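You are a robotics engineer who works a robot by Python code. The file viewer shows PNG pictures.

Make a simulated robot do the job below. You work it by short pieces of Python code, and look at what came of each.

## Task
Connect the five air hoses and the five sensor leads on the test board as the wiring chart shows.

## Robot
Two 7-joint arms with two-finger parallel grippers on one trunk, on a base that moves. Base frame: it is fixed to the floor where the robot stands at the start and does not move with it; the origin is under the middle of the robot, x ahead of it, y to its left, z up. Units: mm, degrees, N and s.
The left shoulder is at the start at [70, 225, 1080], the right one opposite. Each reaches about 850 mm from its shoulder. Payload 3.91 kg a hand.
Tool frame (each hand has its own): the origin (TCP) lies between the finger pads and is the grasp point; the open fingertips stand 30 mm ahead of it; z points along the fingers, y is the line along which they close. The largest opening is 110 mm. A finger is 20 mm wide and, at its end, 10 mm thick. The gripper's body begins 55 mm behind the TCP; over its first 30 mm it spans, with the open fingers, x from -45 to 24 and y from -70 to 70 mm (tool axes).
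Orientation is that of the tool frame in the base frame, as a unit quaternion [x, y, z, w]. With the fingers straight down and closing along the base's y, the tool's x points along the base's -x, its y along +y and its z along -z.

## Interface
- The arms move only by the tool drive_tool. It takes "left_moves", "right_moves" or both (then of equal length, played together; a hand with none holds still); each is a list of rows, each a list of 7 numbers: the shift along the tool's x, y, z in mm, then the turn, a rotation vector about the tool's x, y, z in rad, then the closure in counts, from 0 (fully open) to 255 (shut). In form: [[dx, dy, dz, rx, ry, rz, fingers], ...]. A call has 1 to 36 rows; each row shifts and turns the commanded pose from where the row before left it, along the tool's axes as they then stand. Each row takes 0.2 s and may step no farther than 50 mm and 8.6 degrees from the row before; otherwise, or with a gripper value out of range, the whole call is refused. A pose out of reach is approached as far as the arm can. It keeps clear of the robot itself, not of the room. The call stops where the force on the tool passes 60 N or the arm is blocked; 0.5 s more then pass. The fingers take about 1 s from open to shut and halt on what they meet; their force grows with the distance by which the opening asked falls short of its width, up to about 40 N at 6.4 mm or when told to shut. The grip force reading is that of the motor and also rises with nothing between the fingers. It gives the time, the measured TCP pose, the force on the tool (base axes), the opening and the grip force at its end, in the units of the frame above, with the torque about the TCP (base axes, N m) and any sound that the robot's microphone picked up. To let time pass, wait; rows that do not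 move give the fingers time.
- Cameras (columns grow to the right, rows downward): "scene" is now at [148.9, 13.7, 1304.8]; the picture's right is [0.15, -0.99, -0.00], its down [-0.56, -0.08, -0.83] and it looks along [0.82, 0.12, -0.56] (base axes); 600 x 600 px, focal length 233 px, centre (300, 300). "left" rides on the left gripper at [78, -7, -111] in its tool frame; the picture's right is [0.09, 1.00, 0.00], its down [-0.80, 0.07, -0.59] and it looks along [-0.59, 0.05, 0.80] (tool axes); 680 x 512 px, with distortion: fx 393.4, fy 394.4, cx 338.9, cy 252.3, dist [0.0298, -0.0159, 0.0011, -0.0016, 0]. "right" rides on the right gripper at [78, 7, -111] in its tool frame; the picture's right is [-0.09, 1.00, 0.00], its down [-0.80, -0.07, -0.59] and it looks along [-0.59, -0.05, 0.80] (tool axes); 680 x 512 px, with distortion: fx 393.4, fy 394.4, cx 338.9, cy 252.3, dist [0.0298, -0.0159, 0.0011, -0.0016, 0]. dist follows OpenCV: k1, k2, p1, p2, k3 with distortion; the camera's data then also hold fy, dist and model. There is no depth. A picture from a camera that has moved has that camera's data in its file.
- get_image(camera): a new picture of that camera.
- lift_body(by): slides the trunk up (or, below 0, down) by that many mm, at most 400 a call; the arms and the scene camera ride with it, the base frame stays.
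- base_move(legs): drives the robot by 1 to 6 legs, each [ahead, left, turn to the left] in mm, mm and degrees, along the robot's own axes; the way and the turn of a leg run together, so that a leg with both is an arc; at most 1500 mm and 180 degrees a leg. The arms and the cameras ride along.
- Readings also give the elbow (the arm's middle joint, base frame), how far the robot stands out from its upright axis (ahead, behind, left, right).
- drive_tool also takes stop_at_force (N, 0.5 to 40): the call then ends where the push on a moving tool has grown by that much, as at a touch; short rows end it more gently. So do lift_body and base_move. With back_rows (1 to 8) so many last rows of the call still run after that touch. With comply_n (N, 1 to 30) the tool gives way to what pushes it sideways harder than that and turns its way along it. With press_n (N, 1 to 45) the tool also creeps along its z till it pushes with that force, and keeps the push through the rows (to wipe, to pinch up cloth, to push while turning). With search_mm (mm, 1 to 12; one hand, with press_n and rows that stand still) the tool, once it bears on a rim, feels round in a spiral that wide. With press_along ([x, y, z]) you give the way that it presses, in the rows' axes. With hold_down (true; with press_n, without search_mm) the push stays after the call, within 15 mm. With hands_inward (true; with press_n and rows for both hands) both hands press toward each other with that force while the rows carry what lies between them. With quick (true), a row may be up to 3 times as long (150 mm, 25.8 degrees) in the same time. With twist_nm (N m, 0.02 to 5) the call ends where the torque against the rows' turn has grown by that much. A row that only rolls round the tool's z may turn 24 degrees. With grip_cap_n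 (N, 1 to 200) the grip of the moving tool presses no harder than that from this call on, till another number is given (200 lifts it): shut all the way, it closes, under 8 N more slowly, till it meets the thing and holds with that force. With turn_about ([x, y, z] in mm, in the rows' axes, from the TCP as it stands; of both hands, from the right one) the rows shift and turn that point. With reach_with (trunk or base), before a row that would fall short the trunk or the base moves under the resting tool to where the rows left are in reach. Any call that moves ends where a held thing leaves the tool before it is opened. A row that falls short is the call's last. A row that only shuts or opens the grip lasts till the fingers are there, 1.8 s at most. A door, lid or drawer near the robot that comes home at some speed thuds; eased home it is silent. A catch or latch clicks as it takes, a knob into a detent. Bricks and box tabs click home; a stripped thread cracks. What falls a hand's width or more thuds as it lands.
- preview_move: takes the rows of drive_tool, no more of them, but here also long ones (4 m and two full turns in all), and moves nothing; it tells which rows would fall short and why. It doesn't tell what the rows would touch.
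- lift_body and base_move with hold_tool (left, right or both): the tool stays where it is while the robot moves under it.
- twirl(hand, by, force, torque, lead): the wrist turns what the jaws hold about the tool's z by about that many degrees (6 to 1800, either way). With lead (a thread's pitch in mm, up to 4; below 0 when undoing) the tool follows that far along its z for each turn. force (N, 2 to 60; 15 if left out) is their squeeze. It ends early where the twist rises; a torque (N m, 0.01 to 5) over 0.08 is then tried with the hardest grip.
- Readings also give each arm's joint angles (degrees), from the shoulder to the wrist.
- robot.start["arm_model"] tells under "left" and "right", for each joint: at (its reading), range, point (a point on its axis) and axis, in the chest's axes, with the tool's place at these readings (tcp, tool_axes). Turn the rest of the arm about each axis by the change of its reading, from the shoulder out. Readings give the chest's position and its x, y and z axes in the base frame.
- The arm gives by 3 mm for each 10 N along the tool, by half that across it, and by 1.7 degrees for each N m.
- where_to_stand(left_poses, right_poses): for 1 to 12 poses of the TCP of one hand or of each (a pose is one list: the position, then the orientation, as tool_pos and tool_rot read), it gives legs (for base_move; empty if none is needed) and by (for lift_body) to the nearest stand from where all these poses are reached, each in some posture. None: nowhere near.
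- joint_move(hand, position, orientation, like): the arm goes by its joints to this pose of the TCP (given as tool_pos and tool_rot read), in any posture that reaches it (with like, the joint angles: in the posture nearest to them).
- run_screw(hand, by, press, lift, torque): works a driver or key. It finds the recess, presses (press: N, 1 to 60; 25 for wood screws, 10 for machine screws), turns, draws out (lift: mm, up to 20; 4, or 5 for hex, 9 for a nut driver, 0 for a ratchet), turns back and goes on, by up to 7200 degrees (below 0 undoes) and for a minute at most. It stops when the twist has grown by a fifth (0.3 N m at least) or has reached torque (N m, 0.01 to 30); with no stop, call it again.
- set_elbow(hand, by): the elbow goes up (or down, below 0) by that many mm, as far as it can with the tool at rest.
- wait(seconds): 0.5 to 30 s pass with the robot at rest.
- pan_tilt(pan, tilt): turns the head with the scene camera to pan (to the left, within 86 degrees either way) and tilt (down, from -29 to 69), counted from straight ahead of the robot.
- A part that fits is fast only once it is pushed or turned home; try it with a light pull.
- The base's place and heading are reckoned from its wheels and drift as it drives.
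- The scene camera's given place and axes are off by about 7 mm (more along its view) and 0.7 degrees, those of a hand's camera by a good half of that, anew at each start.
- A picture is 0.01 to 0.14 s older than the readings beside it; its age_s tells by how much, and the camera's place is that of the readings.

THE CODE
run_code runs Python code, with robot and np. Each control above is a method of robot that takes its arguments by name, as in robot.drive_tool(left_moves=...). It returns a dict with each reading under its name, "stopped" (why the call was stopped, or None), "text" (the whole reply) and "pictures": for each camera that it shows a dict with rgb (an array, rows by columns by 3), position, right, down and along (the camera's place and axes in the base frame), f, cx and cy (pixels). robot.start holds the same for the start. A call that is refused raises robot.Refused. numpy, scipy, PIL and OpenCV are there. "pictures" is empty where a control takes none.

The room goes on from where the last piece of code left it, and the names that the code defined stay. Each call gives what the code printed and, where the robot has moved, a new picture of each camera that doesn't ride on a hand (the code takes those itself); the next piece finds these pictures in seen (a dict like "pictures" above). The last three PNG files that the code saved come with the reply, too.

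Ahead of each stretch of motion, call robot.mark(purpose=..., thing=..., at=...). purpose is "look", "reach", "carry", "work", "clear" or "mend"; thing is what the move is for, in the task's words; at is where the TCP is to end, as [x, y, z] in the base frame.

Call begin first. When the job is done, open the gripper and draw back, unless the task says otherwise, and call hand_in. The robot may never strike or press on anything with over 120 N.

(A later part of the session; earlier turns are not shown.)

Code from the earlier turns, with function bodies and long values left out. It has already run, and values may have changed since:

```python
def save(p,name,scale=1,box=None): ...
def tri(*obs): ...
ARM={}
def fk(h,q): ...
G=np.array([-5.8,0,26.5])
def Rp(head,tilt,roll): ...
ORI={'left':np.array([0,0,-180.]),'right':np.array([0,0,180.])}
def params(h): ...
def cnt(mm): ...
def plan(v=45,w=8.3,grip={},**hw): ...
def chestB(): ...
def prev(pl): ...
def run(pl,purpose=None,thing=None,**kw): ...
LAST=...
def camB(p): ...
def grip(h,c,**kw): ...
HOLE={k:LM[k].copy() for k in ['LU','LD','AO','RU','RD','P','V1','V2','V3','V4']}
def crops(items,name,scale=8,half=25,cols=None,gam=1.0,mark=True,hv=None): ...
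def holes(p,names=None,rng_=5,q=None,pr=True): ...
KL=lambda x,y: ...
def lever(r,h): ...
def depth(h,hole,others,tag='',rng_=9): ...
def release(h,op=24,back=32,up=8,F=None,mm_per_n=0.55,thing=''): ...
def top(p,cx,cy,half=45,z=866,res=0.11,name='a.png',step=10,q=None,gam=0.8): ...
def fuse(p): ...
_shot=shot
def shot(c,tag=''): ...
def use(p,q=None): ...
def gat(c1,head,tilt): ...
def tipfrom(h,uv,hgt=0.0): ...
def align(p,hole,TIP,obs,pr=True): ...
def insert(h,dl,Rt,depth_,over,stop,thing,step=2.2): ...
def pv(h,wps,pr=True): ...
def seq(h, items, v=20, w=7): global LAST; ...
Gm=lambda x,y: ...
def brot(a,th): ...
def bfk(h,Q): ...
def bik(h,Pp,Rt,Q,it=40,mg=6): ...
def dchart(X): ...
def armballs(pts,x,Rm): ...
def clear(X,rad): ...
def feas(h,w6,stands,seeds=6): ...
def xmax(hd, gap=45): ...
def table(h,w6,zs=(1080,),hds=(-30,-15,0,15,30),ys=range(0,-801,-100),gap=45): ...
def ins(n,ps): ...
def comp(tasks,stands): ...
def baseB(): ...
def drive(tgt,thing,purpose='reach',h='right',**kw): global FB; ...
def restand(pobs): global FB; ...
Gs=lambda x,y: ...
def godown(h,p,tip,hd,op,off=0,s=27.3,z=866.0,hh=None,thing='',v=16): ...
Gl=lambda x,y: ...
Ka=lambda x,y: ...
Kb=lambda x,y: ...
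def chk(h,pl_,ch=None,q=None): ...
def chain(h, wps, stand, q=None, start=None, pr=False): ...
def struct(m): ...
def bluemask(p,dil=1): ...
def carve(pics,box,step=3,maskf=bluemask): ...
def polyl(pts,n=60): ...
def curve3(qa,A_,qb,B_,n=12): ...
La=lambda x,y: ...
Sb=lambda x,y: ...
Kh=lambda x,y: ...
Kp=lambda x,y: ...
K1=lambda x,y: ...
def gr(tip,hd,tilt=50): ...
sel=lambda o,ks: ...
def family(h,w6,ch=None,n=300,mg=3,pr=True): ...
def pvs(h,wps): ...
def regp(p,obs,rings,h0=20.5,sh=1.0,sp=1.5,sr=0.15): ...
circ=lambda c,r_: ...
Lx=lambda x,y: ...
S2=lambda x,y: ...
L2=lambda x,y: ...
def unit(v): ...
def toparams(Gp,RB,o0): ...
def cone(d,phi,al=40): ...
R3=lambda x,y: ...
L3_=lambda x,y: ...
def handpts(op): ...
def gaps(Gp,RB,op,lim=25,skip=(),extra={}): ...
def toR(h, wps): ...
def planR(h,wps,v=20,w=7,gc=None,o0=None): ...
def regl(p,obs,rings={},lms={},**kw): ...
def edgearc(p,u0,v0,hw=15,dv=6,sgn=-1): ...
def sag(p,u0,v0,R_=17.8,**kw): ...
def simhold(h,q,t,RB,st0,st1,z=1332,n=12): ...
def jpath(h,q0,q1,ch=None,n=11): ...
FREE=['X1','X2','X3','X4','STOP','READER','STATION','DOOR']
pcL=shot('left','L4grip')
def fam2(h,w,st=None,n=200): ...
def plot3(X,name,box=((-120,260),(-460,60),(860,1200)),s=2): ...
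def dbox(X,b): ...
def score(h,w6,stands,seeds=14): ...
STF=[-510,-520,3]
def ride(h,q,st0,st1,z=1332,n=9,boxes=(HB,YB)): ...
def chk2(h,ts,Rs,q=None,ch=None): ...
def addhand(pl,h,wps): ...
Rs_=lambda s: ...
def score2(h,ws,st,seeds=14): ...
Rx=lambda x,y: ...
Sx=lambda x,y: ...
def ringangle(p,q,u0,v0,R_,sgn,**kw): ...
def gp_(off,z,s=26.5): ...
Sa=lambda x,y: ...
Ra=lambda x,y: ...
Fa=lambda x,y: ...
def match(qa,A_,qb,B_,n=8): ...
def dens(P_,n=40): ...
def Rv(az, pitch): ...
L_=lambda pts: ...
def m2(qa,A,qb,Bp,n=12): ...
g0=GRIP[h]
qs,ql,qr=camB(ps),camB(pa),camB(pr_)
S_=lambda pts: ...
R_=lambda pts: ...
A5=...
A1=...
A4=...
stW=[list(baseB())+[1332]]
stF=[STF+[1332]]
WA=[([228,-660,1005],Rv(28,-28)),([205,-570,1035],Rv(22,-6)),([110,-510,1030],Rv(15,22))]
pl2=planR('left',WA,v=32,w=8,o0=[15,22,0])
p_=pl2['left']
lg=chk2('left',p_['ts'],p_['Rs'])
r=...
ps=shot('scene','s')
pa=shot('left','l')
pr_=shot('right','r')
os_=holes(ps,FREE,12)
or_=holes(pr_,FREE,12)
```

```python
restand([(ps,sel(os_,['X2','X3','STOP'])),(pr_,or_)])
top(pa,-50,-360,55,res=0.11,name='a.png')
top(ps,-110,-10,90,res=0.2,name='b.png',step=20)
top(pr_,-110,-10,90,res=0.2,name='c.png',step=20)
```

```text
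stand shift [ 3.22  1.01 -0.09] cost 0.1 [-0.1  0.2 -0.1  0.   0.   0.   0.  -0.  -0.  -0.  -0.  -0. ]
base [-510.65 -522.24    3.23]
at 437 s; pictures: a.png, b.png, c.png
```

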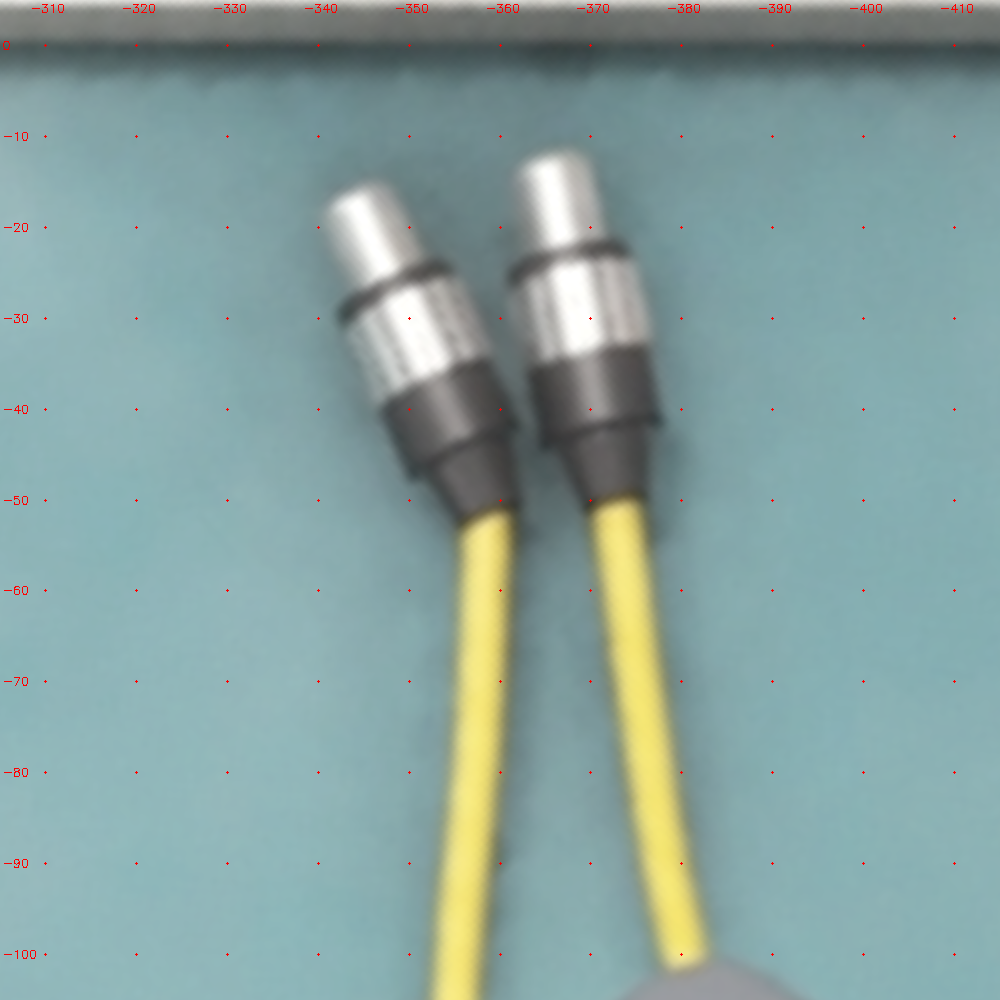

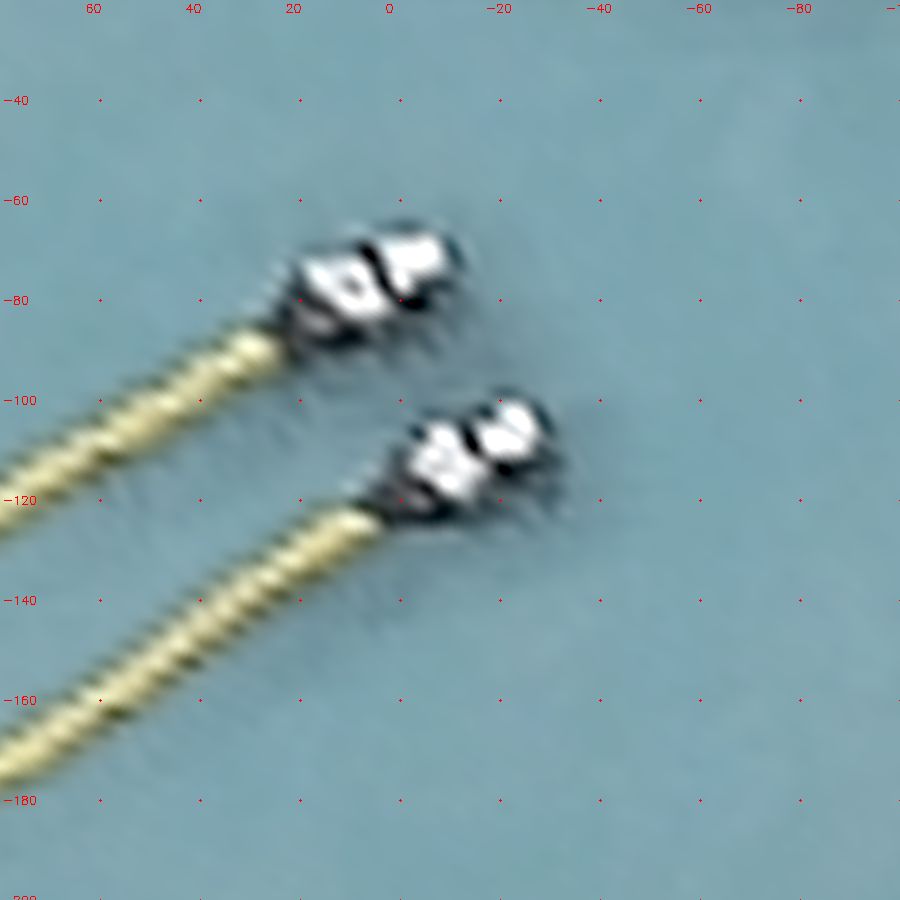

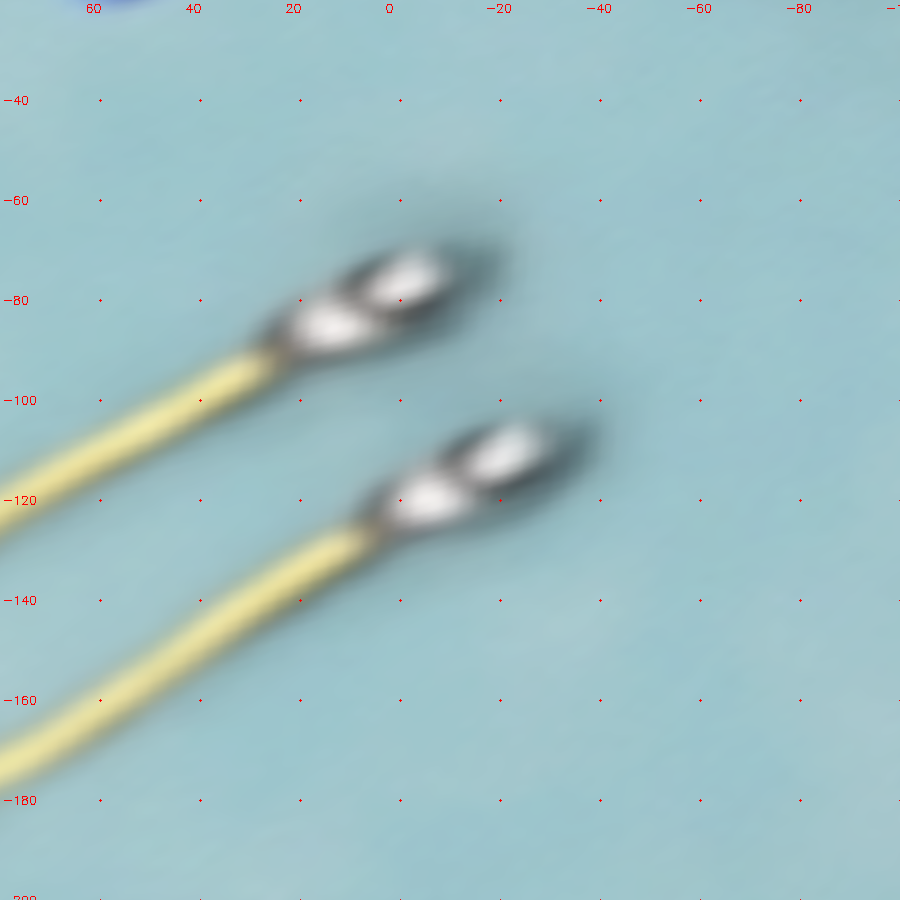

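```python
gL1=gr((-105,-29),-60)
WC=[[-150,-170,1005,-10,36,0],[gL1[0]-8,gL1[1]+10,912,-60,50,0]]
pl2=plan(v=40,left=WC,grip={'left':cnt(24)});prev(pl2)
p_=pl2['left'];lg=chk2('left',p_['ts'],p_['Rs'])
for l in lg[::2]: print(l[0].round(0),l[2][3].round(0))
```

```text
13 rows; left hand would fall short: row 4, 5 (row 4: joint 4 at its end (1 is at the shoulder); short by 8.0 mm and 2.0 degrees; another posture of the arm reaches the last pose; with reach_with the robot looks for a place from which the rows are in reach)
left chart 201 hoses 132 err 5 qmin [  15.   26. -130.   63.  -80.  -43. -162.] qmax [120. 112. -26. 142.  -5.  58.  43.] end [  36.   81.  -72.   63.  -41.   58. -162.]
[ 117.   26. -123.  132.  -74.  -12.   43.] [-207. -159. 1449.]
[ 120.   40. -130.  140.  -71.  -24.   25.] [-246.  -99. 1441.]
[ 15.  74. -26. 142. -79. -43. -35.] [-426.   -2. 1252.]
[ 37. 108. -71. 140. -21. -22. -82.] [-509.   -3. 1399.]
[  34.  112.  -77.  126.   -7.    4. -105.] [-516.   -9. 1415.]
[  30.  105.  -77.  105.   -5.   28. -120.] [-493.    2. 1386.]
[  28.   89.  -69.   75.  -25.   53. -146.] [-449.    9. 1314.]
at 437 s; pictures: scene
```

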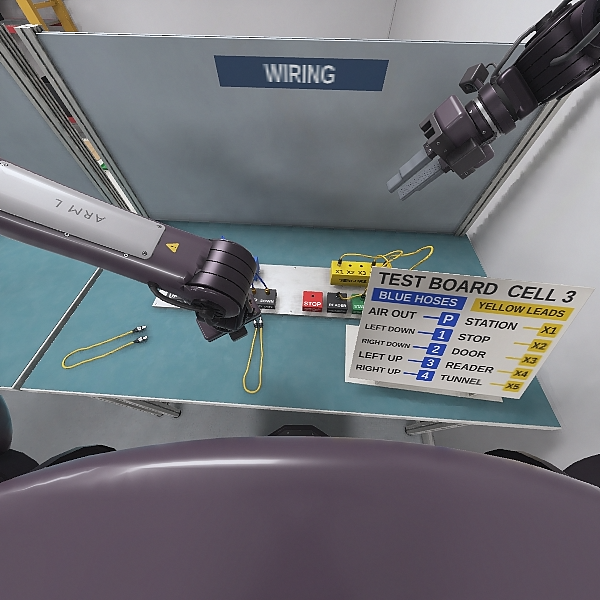

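```python
WC=[[-115,-220,970,10,20,0],[-118,-80,935,-32,32,0],[gL1[0]-6,gL1[1]+8,912,-60,50,0]]
pl2=plan(v=38,left=WC,grip={'left':cnt(24)});prev(pl2)
p_=pl2['left'];lg=chk2('left',p_['ts'],p_['Rs'])
for l in lg[::2]: print(l[0].round(0),l[2][3].round(0))
```

```text
15 rows; every row is in reach
left chart 201 hoses 83 err 0 qmin [  78.   26. -136.   67.  -74.  -25. -143.] qmax [ 117.  100. -123.  133.  -15.   61.   43.] end [  78.   83. -126.   67.  -15.   61. -142.]
[ 117.   26. -123.  132.  -74.  -12.   43.] [-207. -159. 1449.]
[ 116.   40. -130.  132.  -67.  -20.   20.] [-241.  -96. 1426.]
[ 113.   62. -136.  129.  -57.  -25.  -20.] [-319.  -25. 1382.]
[ 111.   83. -135.  125.  -49.  -23.  -61.] [-413.    7. 1339.]
[ 105.   96. -131.  119.  -42.  -13.  -94.] [-479.    8. 1317.]
[  99.  100. -127.  109.  -36.    5. -118.] [-500.    5. 1316.]
[  92.   96. -126.   93.  -31.   27. -135.] [-482.    8. 1321.]
[  83.   86. -127.   73.  -20.   53. -143.] [-433.    9. 1317.]
at 437 s; pictures: scene
```

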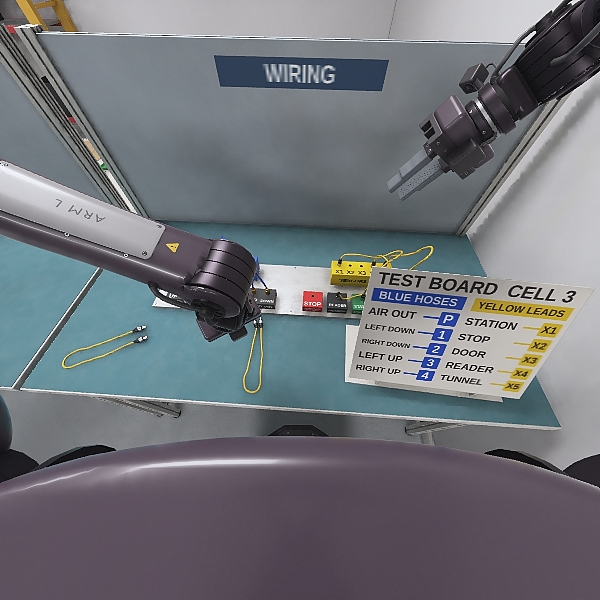

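```python
qr2=camB(pr_)
for a,b in [((260,468),(310,75)),((192,430),(195,5)),((440,428),(565,123))]:
    print(tri((qr,*(np.array(a)/2)),(qr2,*(np.array(b)/2))))
```

```text
(array([  25.96, -240.5 , 1071.05]), [0.4, 0.4])
(array([  44.53,  -73.05, 1042.98]), [2.6, 2.6])
(array([  19.37, -324.75,  935.09]), [5.2, 5.2])
at 437 s; pictures: none, as the robot has not moved
```

```python
r=run(pl2,'reach','sensor lead STOP-X2')
pa=shot('left','l')
top(pa,-110,-10,50,res=0.1,name='a.png');save(pa,'b.png',1.5)
```

```text
t 440.7 stopped None left joints allow a turn about the tool's z of: [40.0, -360.0]
  left G [-123.2    1.9  910.7  -60.2   50.1    0.1] F [-0.1 -0.5  0.3] w 23.4 gf 0.0 q [  86   83 -134   69  -13   60 -141] elb [-420.    9. 1311.]
at 441 s; pictures: scene, a.png, b.png
```

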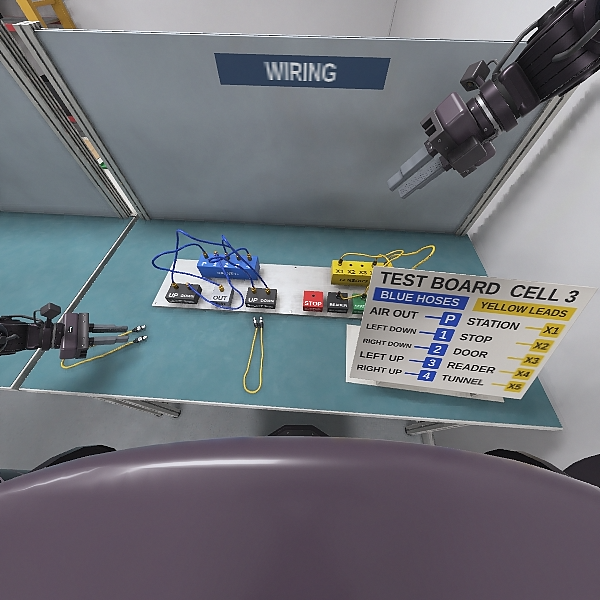

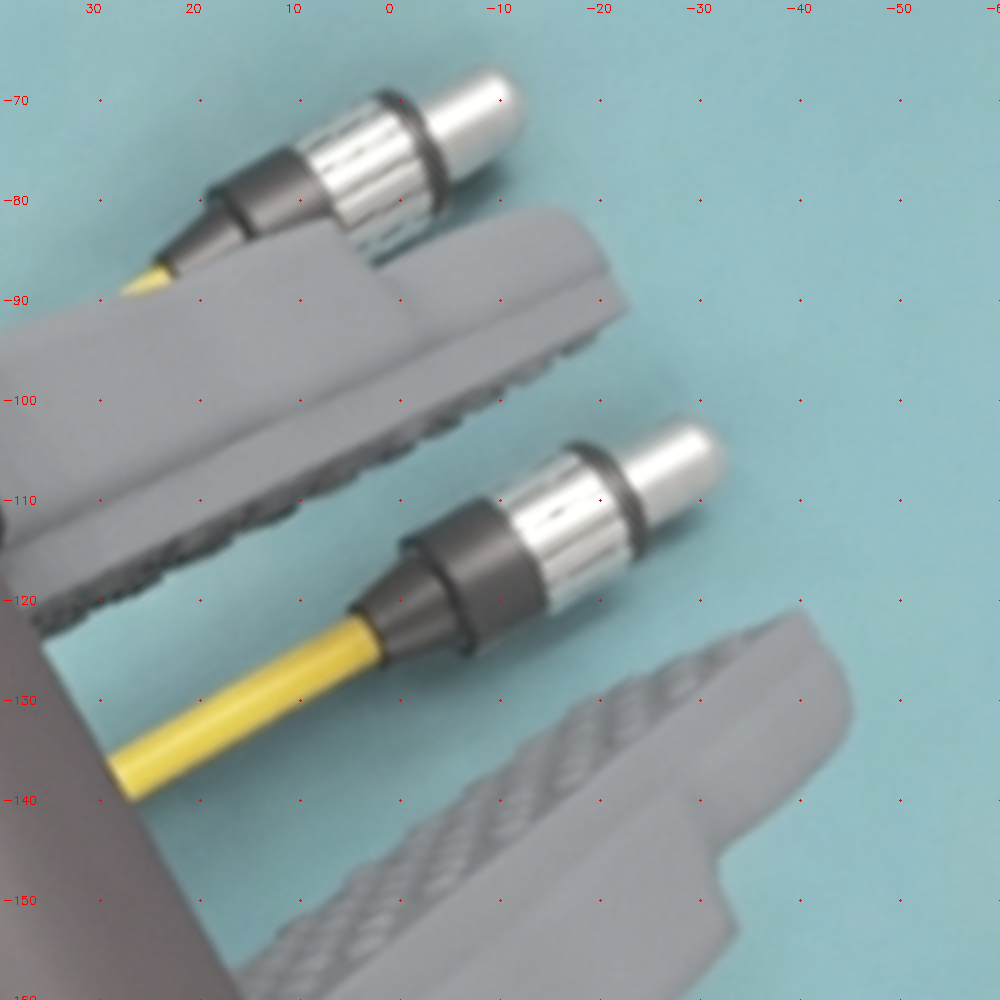

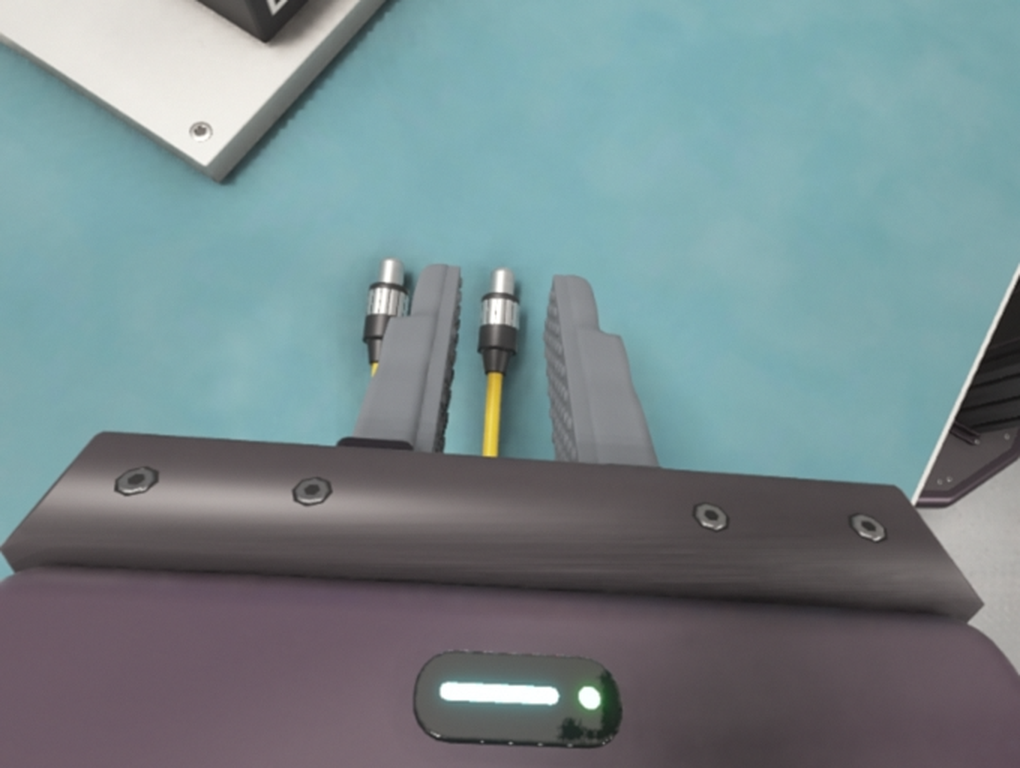

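```python
pb=godown('left',pa,(-103.7,-32),-60.5,23,s=28.3,thing='sensor lead STOP-X2')
crops([(pb,(340,205)),(pcL,(340,205))],'a.png',5,55,gam=0.8,mark=False,hv=75)
```

```text
t 441.9 stopped None left joints allow a turn about the tool's z of: [60.0, -360.0]
  left G [-118.1   -6.6  865.8  -61.    50.2   -0.2] F [0.1 0.5 0.2] w 23.4 gf 0.1 q [  67   76 -126   62    5   60 -130] elb [-393.    1. 1282.]
at 442 s; pictures: scene, a.png
```

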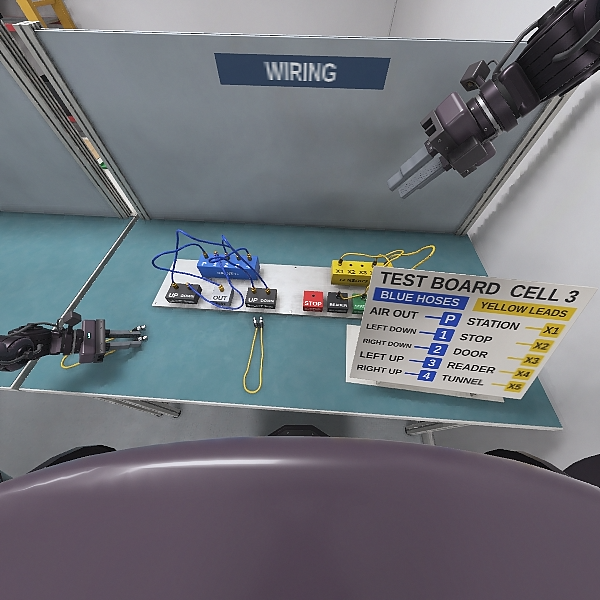

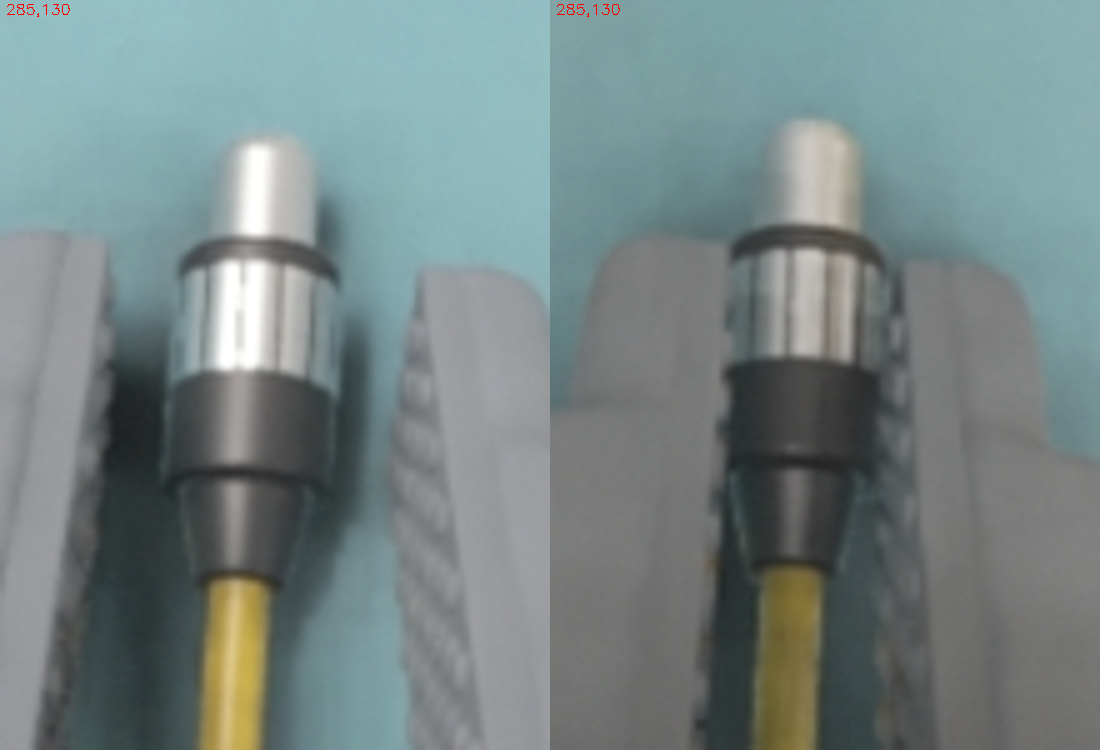

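```python
print(g0)
grip('left',g0)
pcA=shot('left','l')
crops([(pcA,(340,205)),(pcL,(340,205))],'a.png',5,55,gam=0.8,mark=False,hv=75)
```

```text
255
t 442.6 stopped None left joints allow a turn about the tool's z of: [60.0, -360.0]
  left G [-118.2   -4.6  866.2  -60.4   50.3   -0.2] F [-0.  -0.1  0.5] w 12.1 gf 40.1 q [  66   76 -125   62    5   60 -129] elb [-396.    0. 1286.]
at 443 s; pictures: scene, a.png
```

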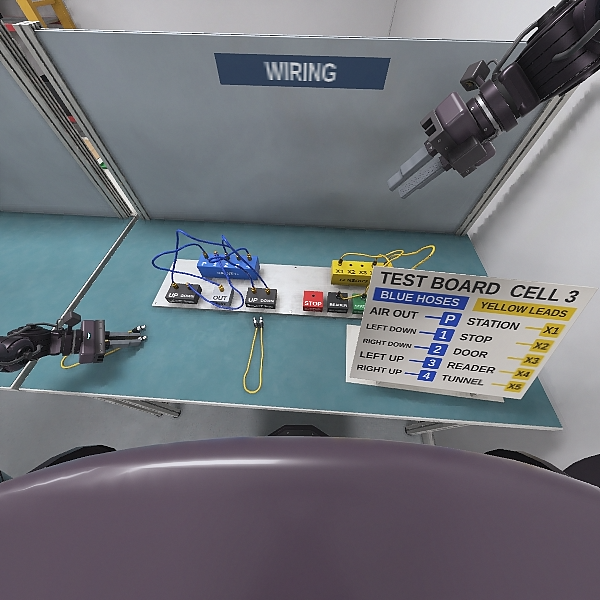

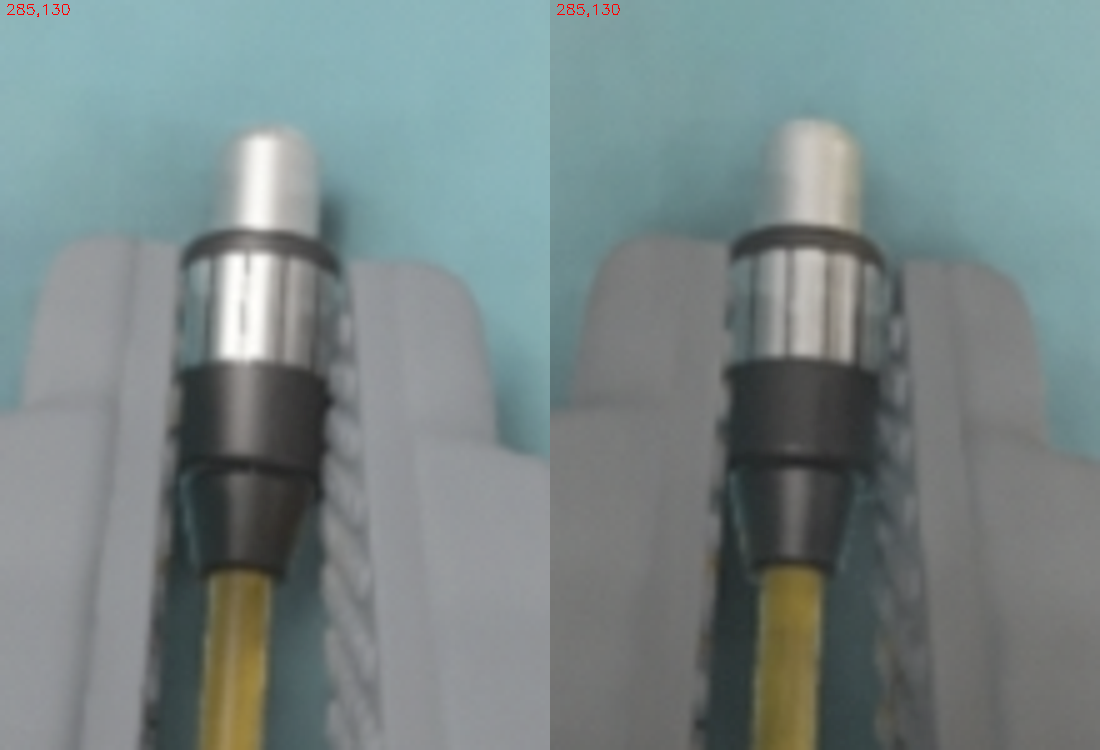

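```python
WD=[[-122,-15,1000,-56,48,0],[-115,-70,1200,-48,50,0],[-95,-190,1350,-38,52,0],[-60,-370,1370,-28,52,0],[40,-452,1370,-20,55,0],[170,-455,1360,-16,62,0],[270,-450,1335,-14,70,0]]
pl2=plan(v=40,left=WD);prev(pl2)
p_=pl2['left'];lg=chk2('left',p_['ts'],p_['Rs'])
for l,t_ in zip(lg[::2],p_['ts'][::2]): print(t_.round(0),l[0].round(0),l[2][3].round(0),round(l[1]))
```

```text
29 rows; every row is in reach
left chart 254 hoses 132 err 0 qmin [  65.   24. -132.   61.  -79.  -23. -154.] qmax [122. 107. -63. 130.   5.  61. -35.] end [106.  24. -93.  73. -36. -23. -65.]
[-126.   10.  888.] [  65.   76. -124.   61.    5.   61. -129.] [-391.    1. 1282.] 0
[-129.    7.  946.] [  90.   86. -132.   73.  -23.   55. -145.] [-433.   10. 1316.] 0
[-131.   -2. 1024.] [ 100.   97. -120.   83.  -52.   46. -154.] [-484.    9. 1316.] 0
[-130.  -17. 1100.] [ 102.  103. -105.   91.  -64.   41. -150.] [-515.    4. 1314.] 0
[-128.  -39. 1175.] [ 104.  106.  -93.  100.  -71.   39. -140.] [-530.    0. 1312.] 0
[-125.  -70. 1247.] [ 106.  106.  -83.  107.  -75.   38. -126.] [-532.   -0. 1313.] 0
[-119. -110. 1313.] [ 109.  103.  -73.  113.  -77.   37. -110.] [-517.    4. 1318.] 0
[-111. -166. 1366.] [112.  96. -66. 119. -77.  33. -92.] [-486.    9. 1331.] 0
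[-100. -241. 1382.] [114.  87. -63. 127. -75.  24. -72.] [-443.   10. 1350.] 0
[ -88. -318. 1389.] [117.  73. -63. 130. -77.  14. -53.] [-376.   -4. 1385.] 0
[ -59. -390. 1391.] [120.  55. -70. 126. -79.   3. -39.] [-306.  -46. 1430.] 0
[   0. -440. 1390.] [122.  41. -79. 115. -76.  -8. -35.] [-260.  -97. 1458.] 0
[  77. -448. 1387.] [119.  35. -85. 102. -67. -15. -42.] [-236. -122. 1455.] 0
[ 154. -449. 1377.] [114.  30. -89.  89. -56. -20. -52.] [-214. -142. 1440.] 0
[ 230. -446. 1356.] [108.  25. -93.  77. -41. -23. -63.] [-192. -164. 1415.] 0
at 443 s; pictures: scene
```

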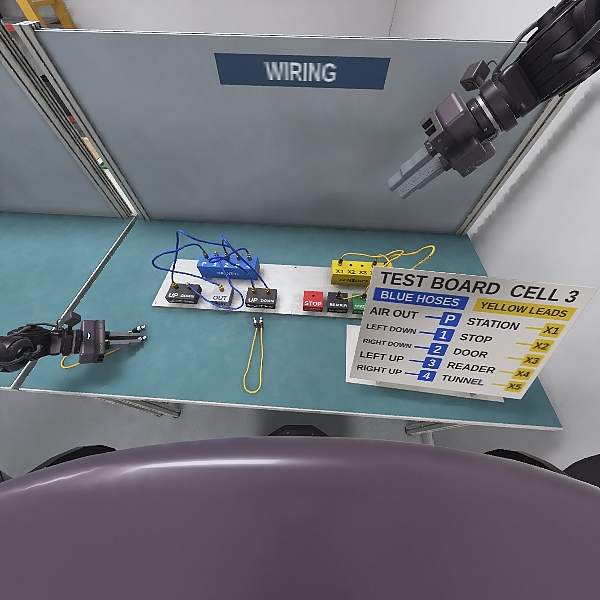

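```python
pl2=plan(v=40,left=[WD[0],WD[1],[-100,-170,1365,-39,52,0]])
r=run(pl2,'carry','sensor lead STOP-X2')
ps=shot('scene','s');pa=shot('left','l');pr_=shot('right','r')
save(ps,'a.png',2);save(pa,'b.png',1.5);save(pr_,'c.png',1.5)
```

```text
t 446.5 stopped None left joints allow a turn about the tool's z of: [80.0, -260.0]
  left G [ -98.5 -175.3 1364.7  -39.5   51.5   -0. ] F [0.4 0.3 0. ] w 12.1 gf 40.4 q [109  95 -60 117 -80  34 -92] elb [-482.    8. 1344.]
at 449 s; pictures: scene, a.png, b.png, c.png
```

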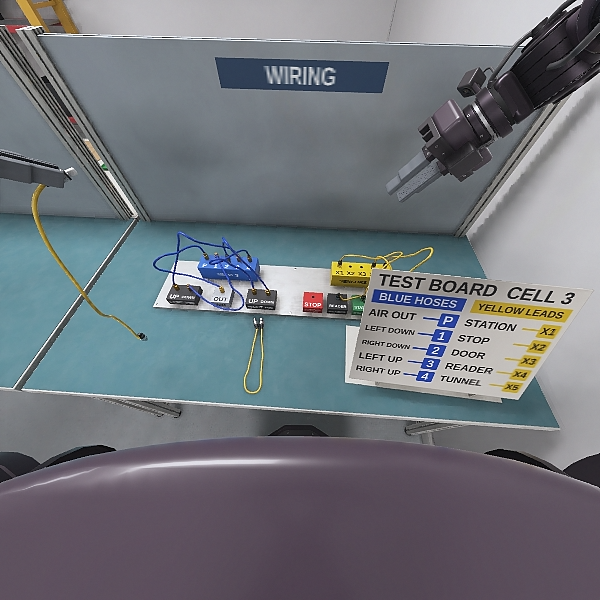

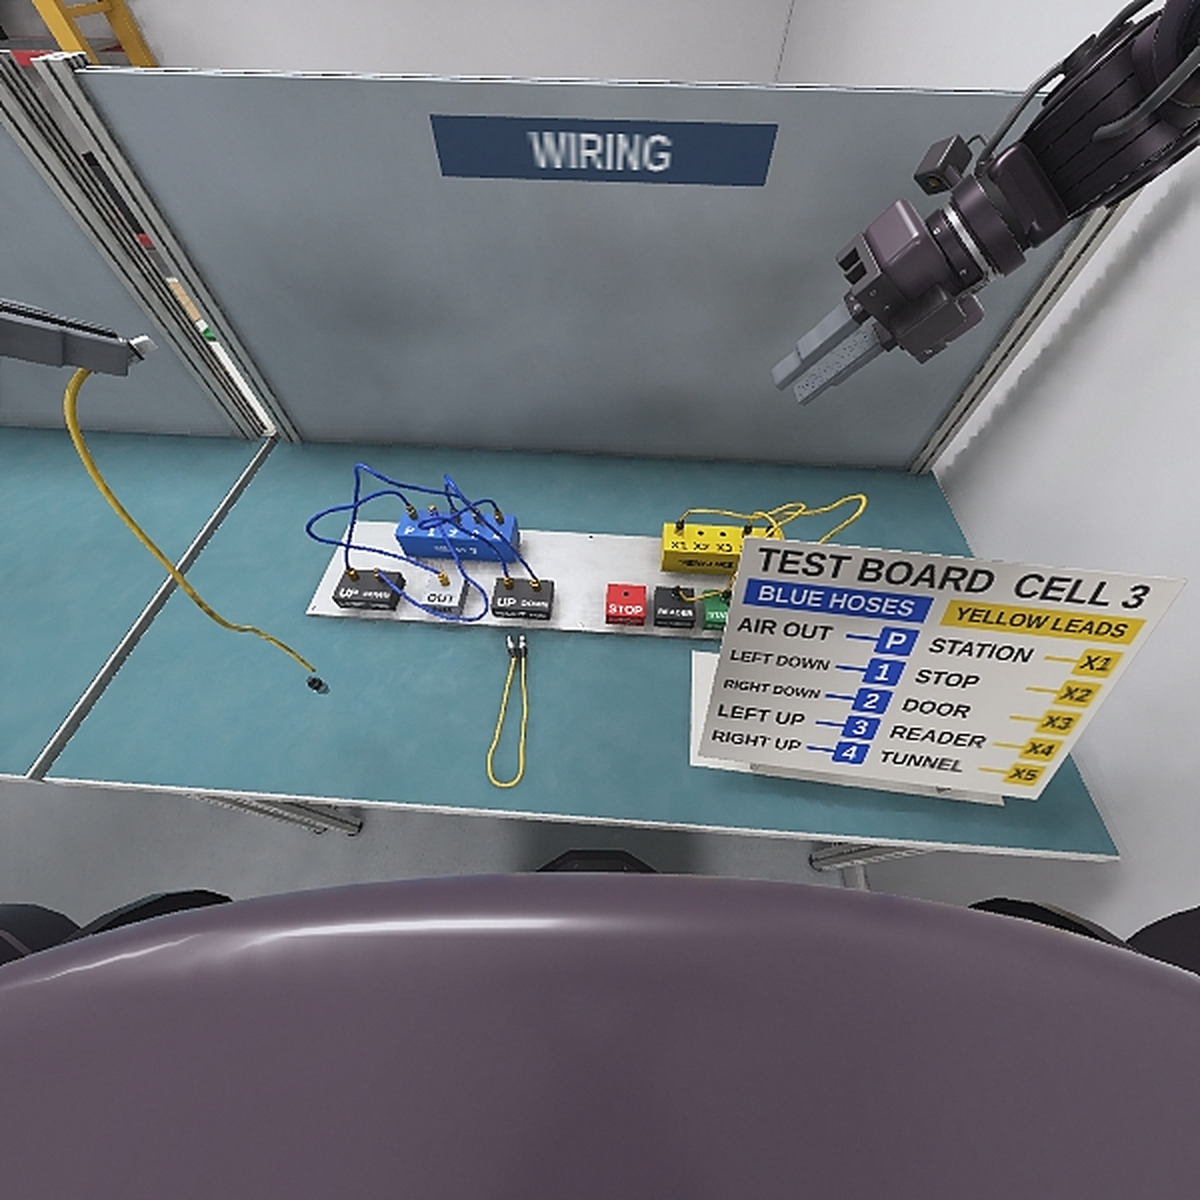

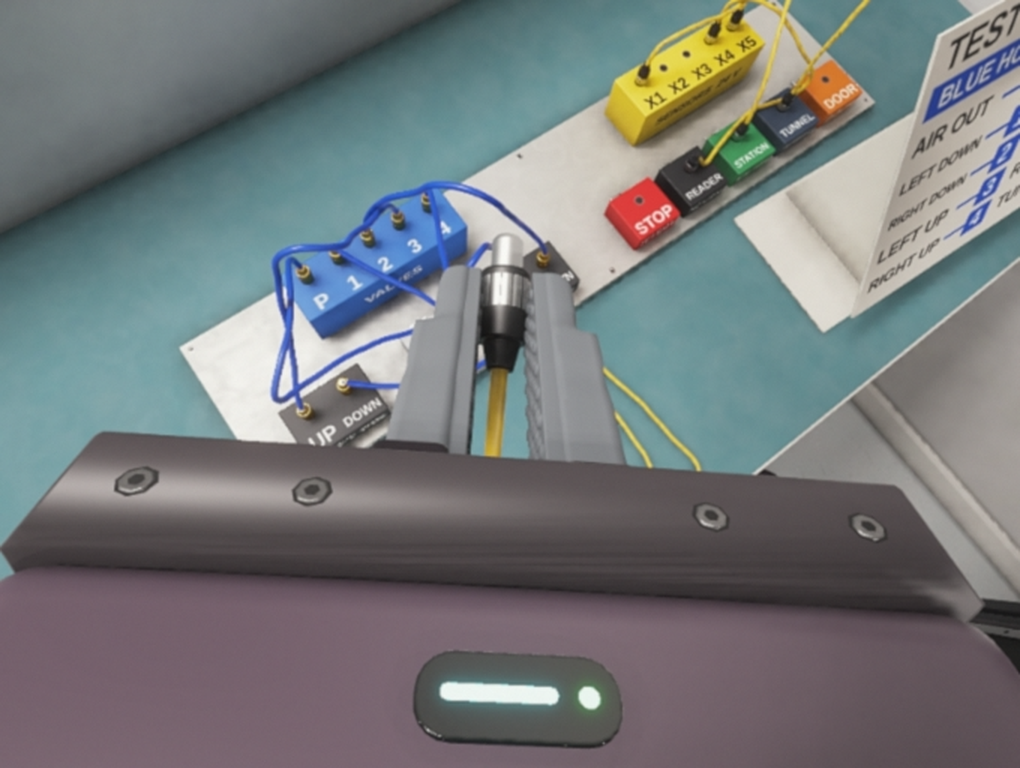

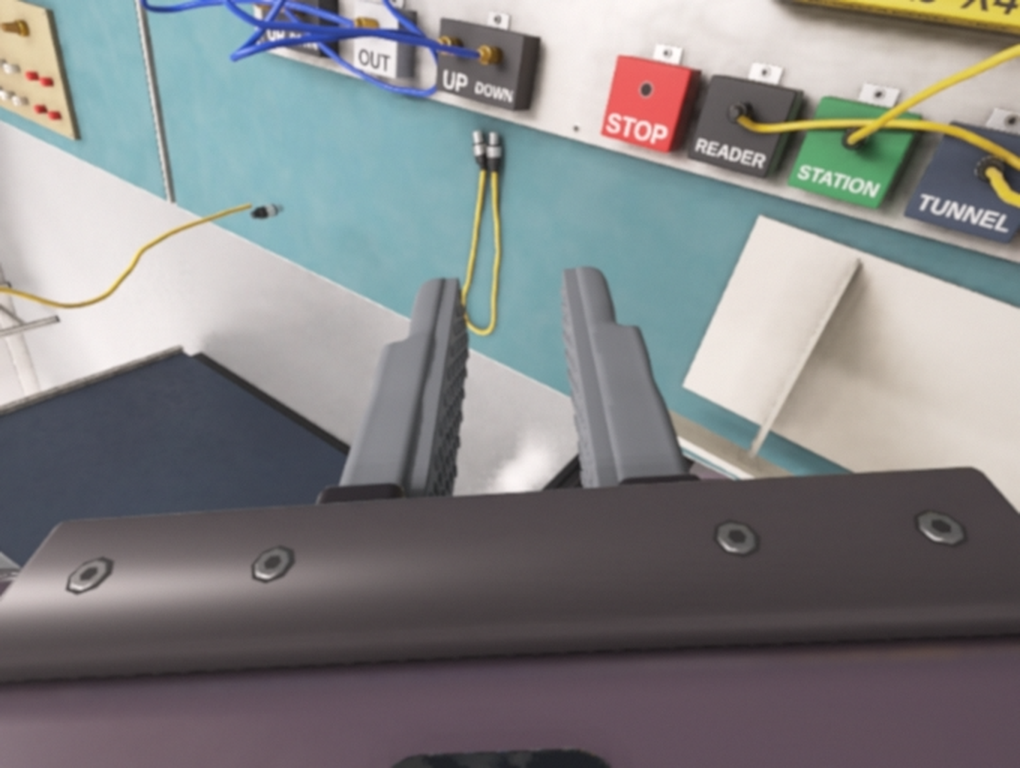

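```python
ps=_shot('scene','s');pr_=_shot('right','r')
crops([(ps,(150,330)),(pr_,(165,145))],'a.png',8,40,mark=False)
print(params('right'),params('left'),LAST['clock'])
```

```text
[  29.4  -659.31 1285.55   83.16   34.8    70.75] [ -98.45 -175.26 1364.67  -39.54   51.53   -0.03] 446.5
at 452 s; pictures: a.png
```

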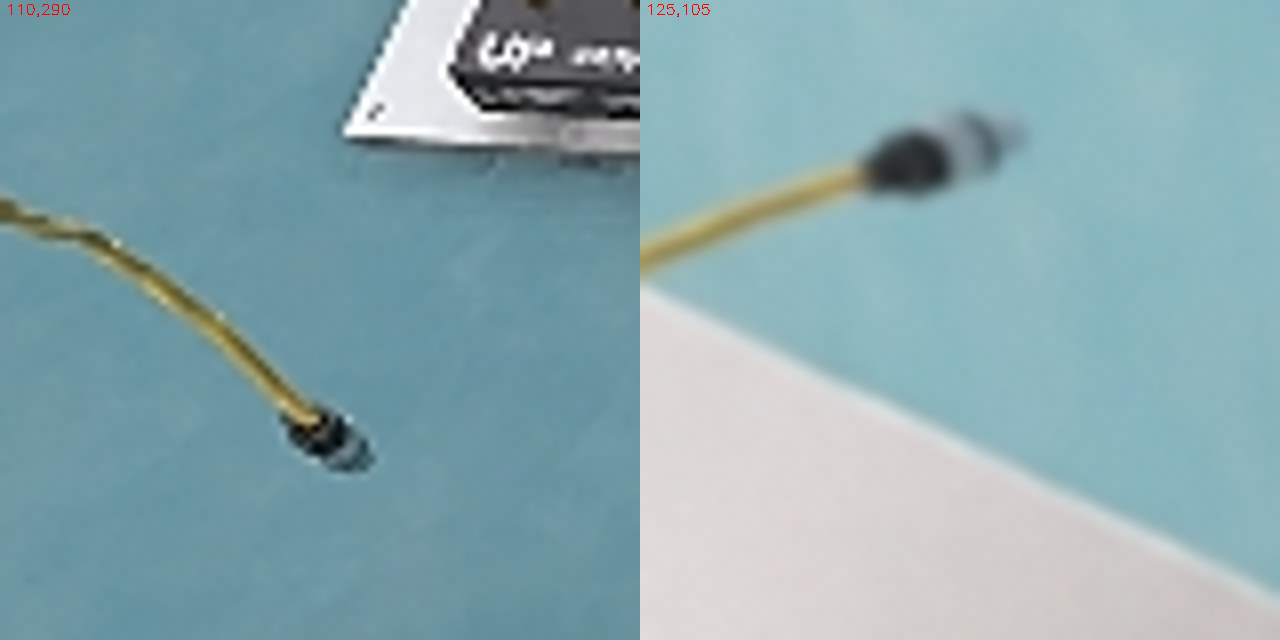

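```python
qs,qr2=camB(ps),camB(fuse(pr_))
print('boot',tri((qs,110+312/8,290+418/8),(qr2,125+(865-640)/8,105+178/8)),'tip',tri((qs,110+372/8,290+468/8),(qr2,125+(1025-640)/8,105+130/8)))
L=[_shot('right','r') for i in range(8)]
crops([(p,(165,135)) for p in L],'a.png',4,35,mark=True)
```

```text
boot (array([-146.93,  -94.77,  971.7 ]), [18.2, 18.2]) tip (array([-144.91,  -88.88,  925.35]), [19.6, 19.6])
at 459 s; pictures: a.png
```

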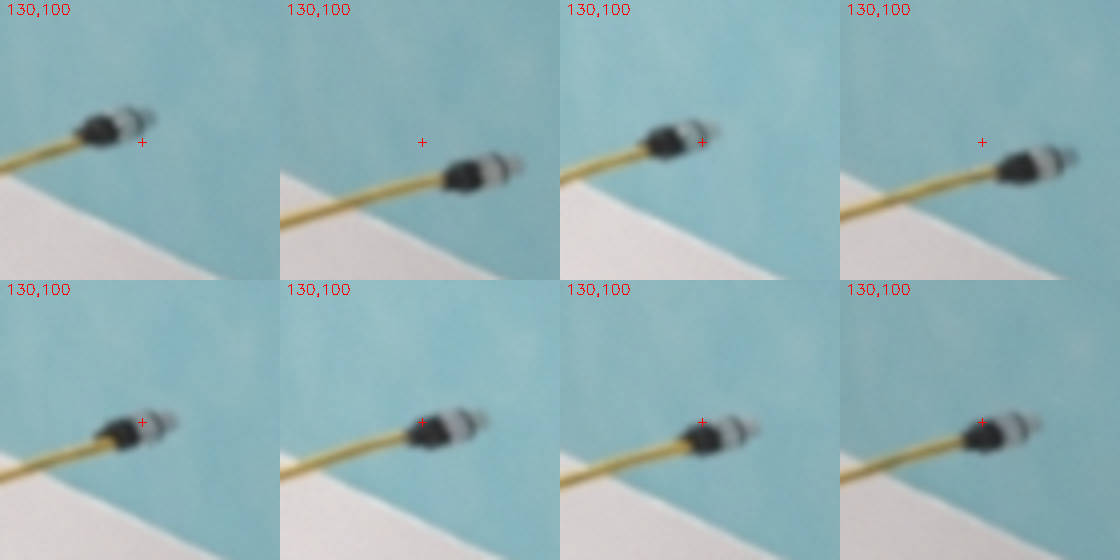

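```python
WD=[[-75,-380,1378,-30,52,0],[40,-478,1382,-20,55,0],[200,-480,1382,-14,64,0],[350,-466,1362,-11,77,0],[358,-465,1305,-11,77,0]]
pl2=plan(v=30,left=WD);prev(pl2)
p_=pl2['left'];lg=chk2('left',p_['ts'],p_['Rs'])
for l,t_ in zip(lg[::3],p_['ts'][::3]): print(t_.round(0),l[0].round(0),l[2][3].round(0),round(l[1]))
```

```text
26 rows; every row is in reach
left chart 247 hoses 193 err 0 qmin [ 99.   9. -99.  47. -80. -22. -93.] qmax [123.  95. -56. 132. -18.  34. -32.] end [ 99.   9. -99.  48. -18. -19. -72.]
[-112. -164. 1386.] [108.  95. -59. 117. -80.  34. -93.] [-477.    9. 1344.] 0
[-110. -237. 1391.] [109.  89. -57. 127. -76.  28. -75.] [-449.   10. 1354.] 0
[-100. -325. 1396.] [113.  73. -58. 132. -78.  16. -54.] [-375.   -4. 1387.] 0
[ -72. -407. 1400.] [120.  53. -67. 128. -80.   3. -36.] [-297.  -54. 1442.] 0
[  -6. -464. 1402.] [123.  37. -79. 114. -76.  -8. -32.] [-252. -114. 1478.] 0
[  80. -474. 1401.] [122.  30. -87.  99. -67. -15. -39.] [-229. -145. 1479.] 0
[ 168. -475. 1399.] [117.  24. -91.  84. -56. -20. -49.] [-205. -173. 1465.] 0
[ 256. -470. 1392.] [111.  17. -95.  67. -39. -22. -61.] [-181. -205. 1440.] 0
[ 330. -461. 1360.] [103.   9. -99.  47. -23. -18. -71.] [-160. -247. 1402.] 0
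at 459 s; pictures: scene
```

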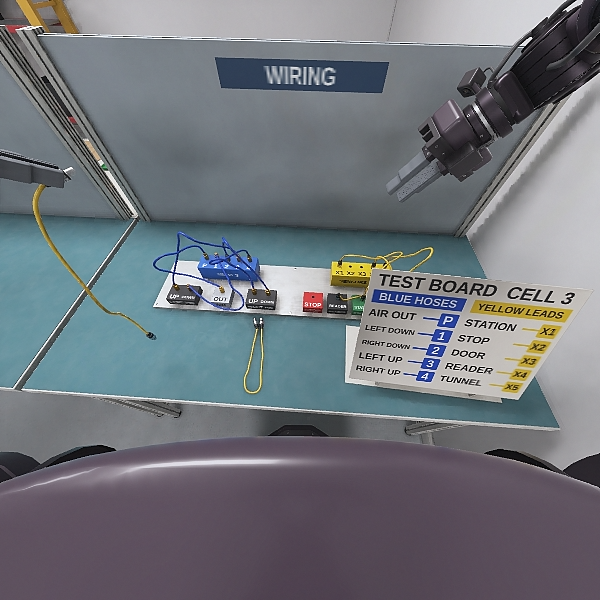

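```python
r=run(pl2,'carry','sensor lead STOP-X2')
ps=shot('scene','s');pa=shot('left','l')
save(ps,'a.png',2);save(pa,'b.png',1.5)
```

```text
t 465.7 stopped None left joints allow a turn about the tool's z of: [140.0, -260.0]
  left G [ 356.8 -463.1 1306.4  -10.5   76.8    0.2] F [-0.  -0.6 -0.8] w 12.1 gf 40.0 q [ 103   10 -107   51  -18  -19  -65] elb [-159. -241. 1400.]
at 467 s; pictures: scene, a.png, b.png
```

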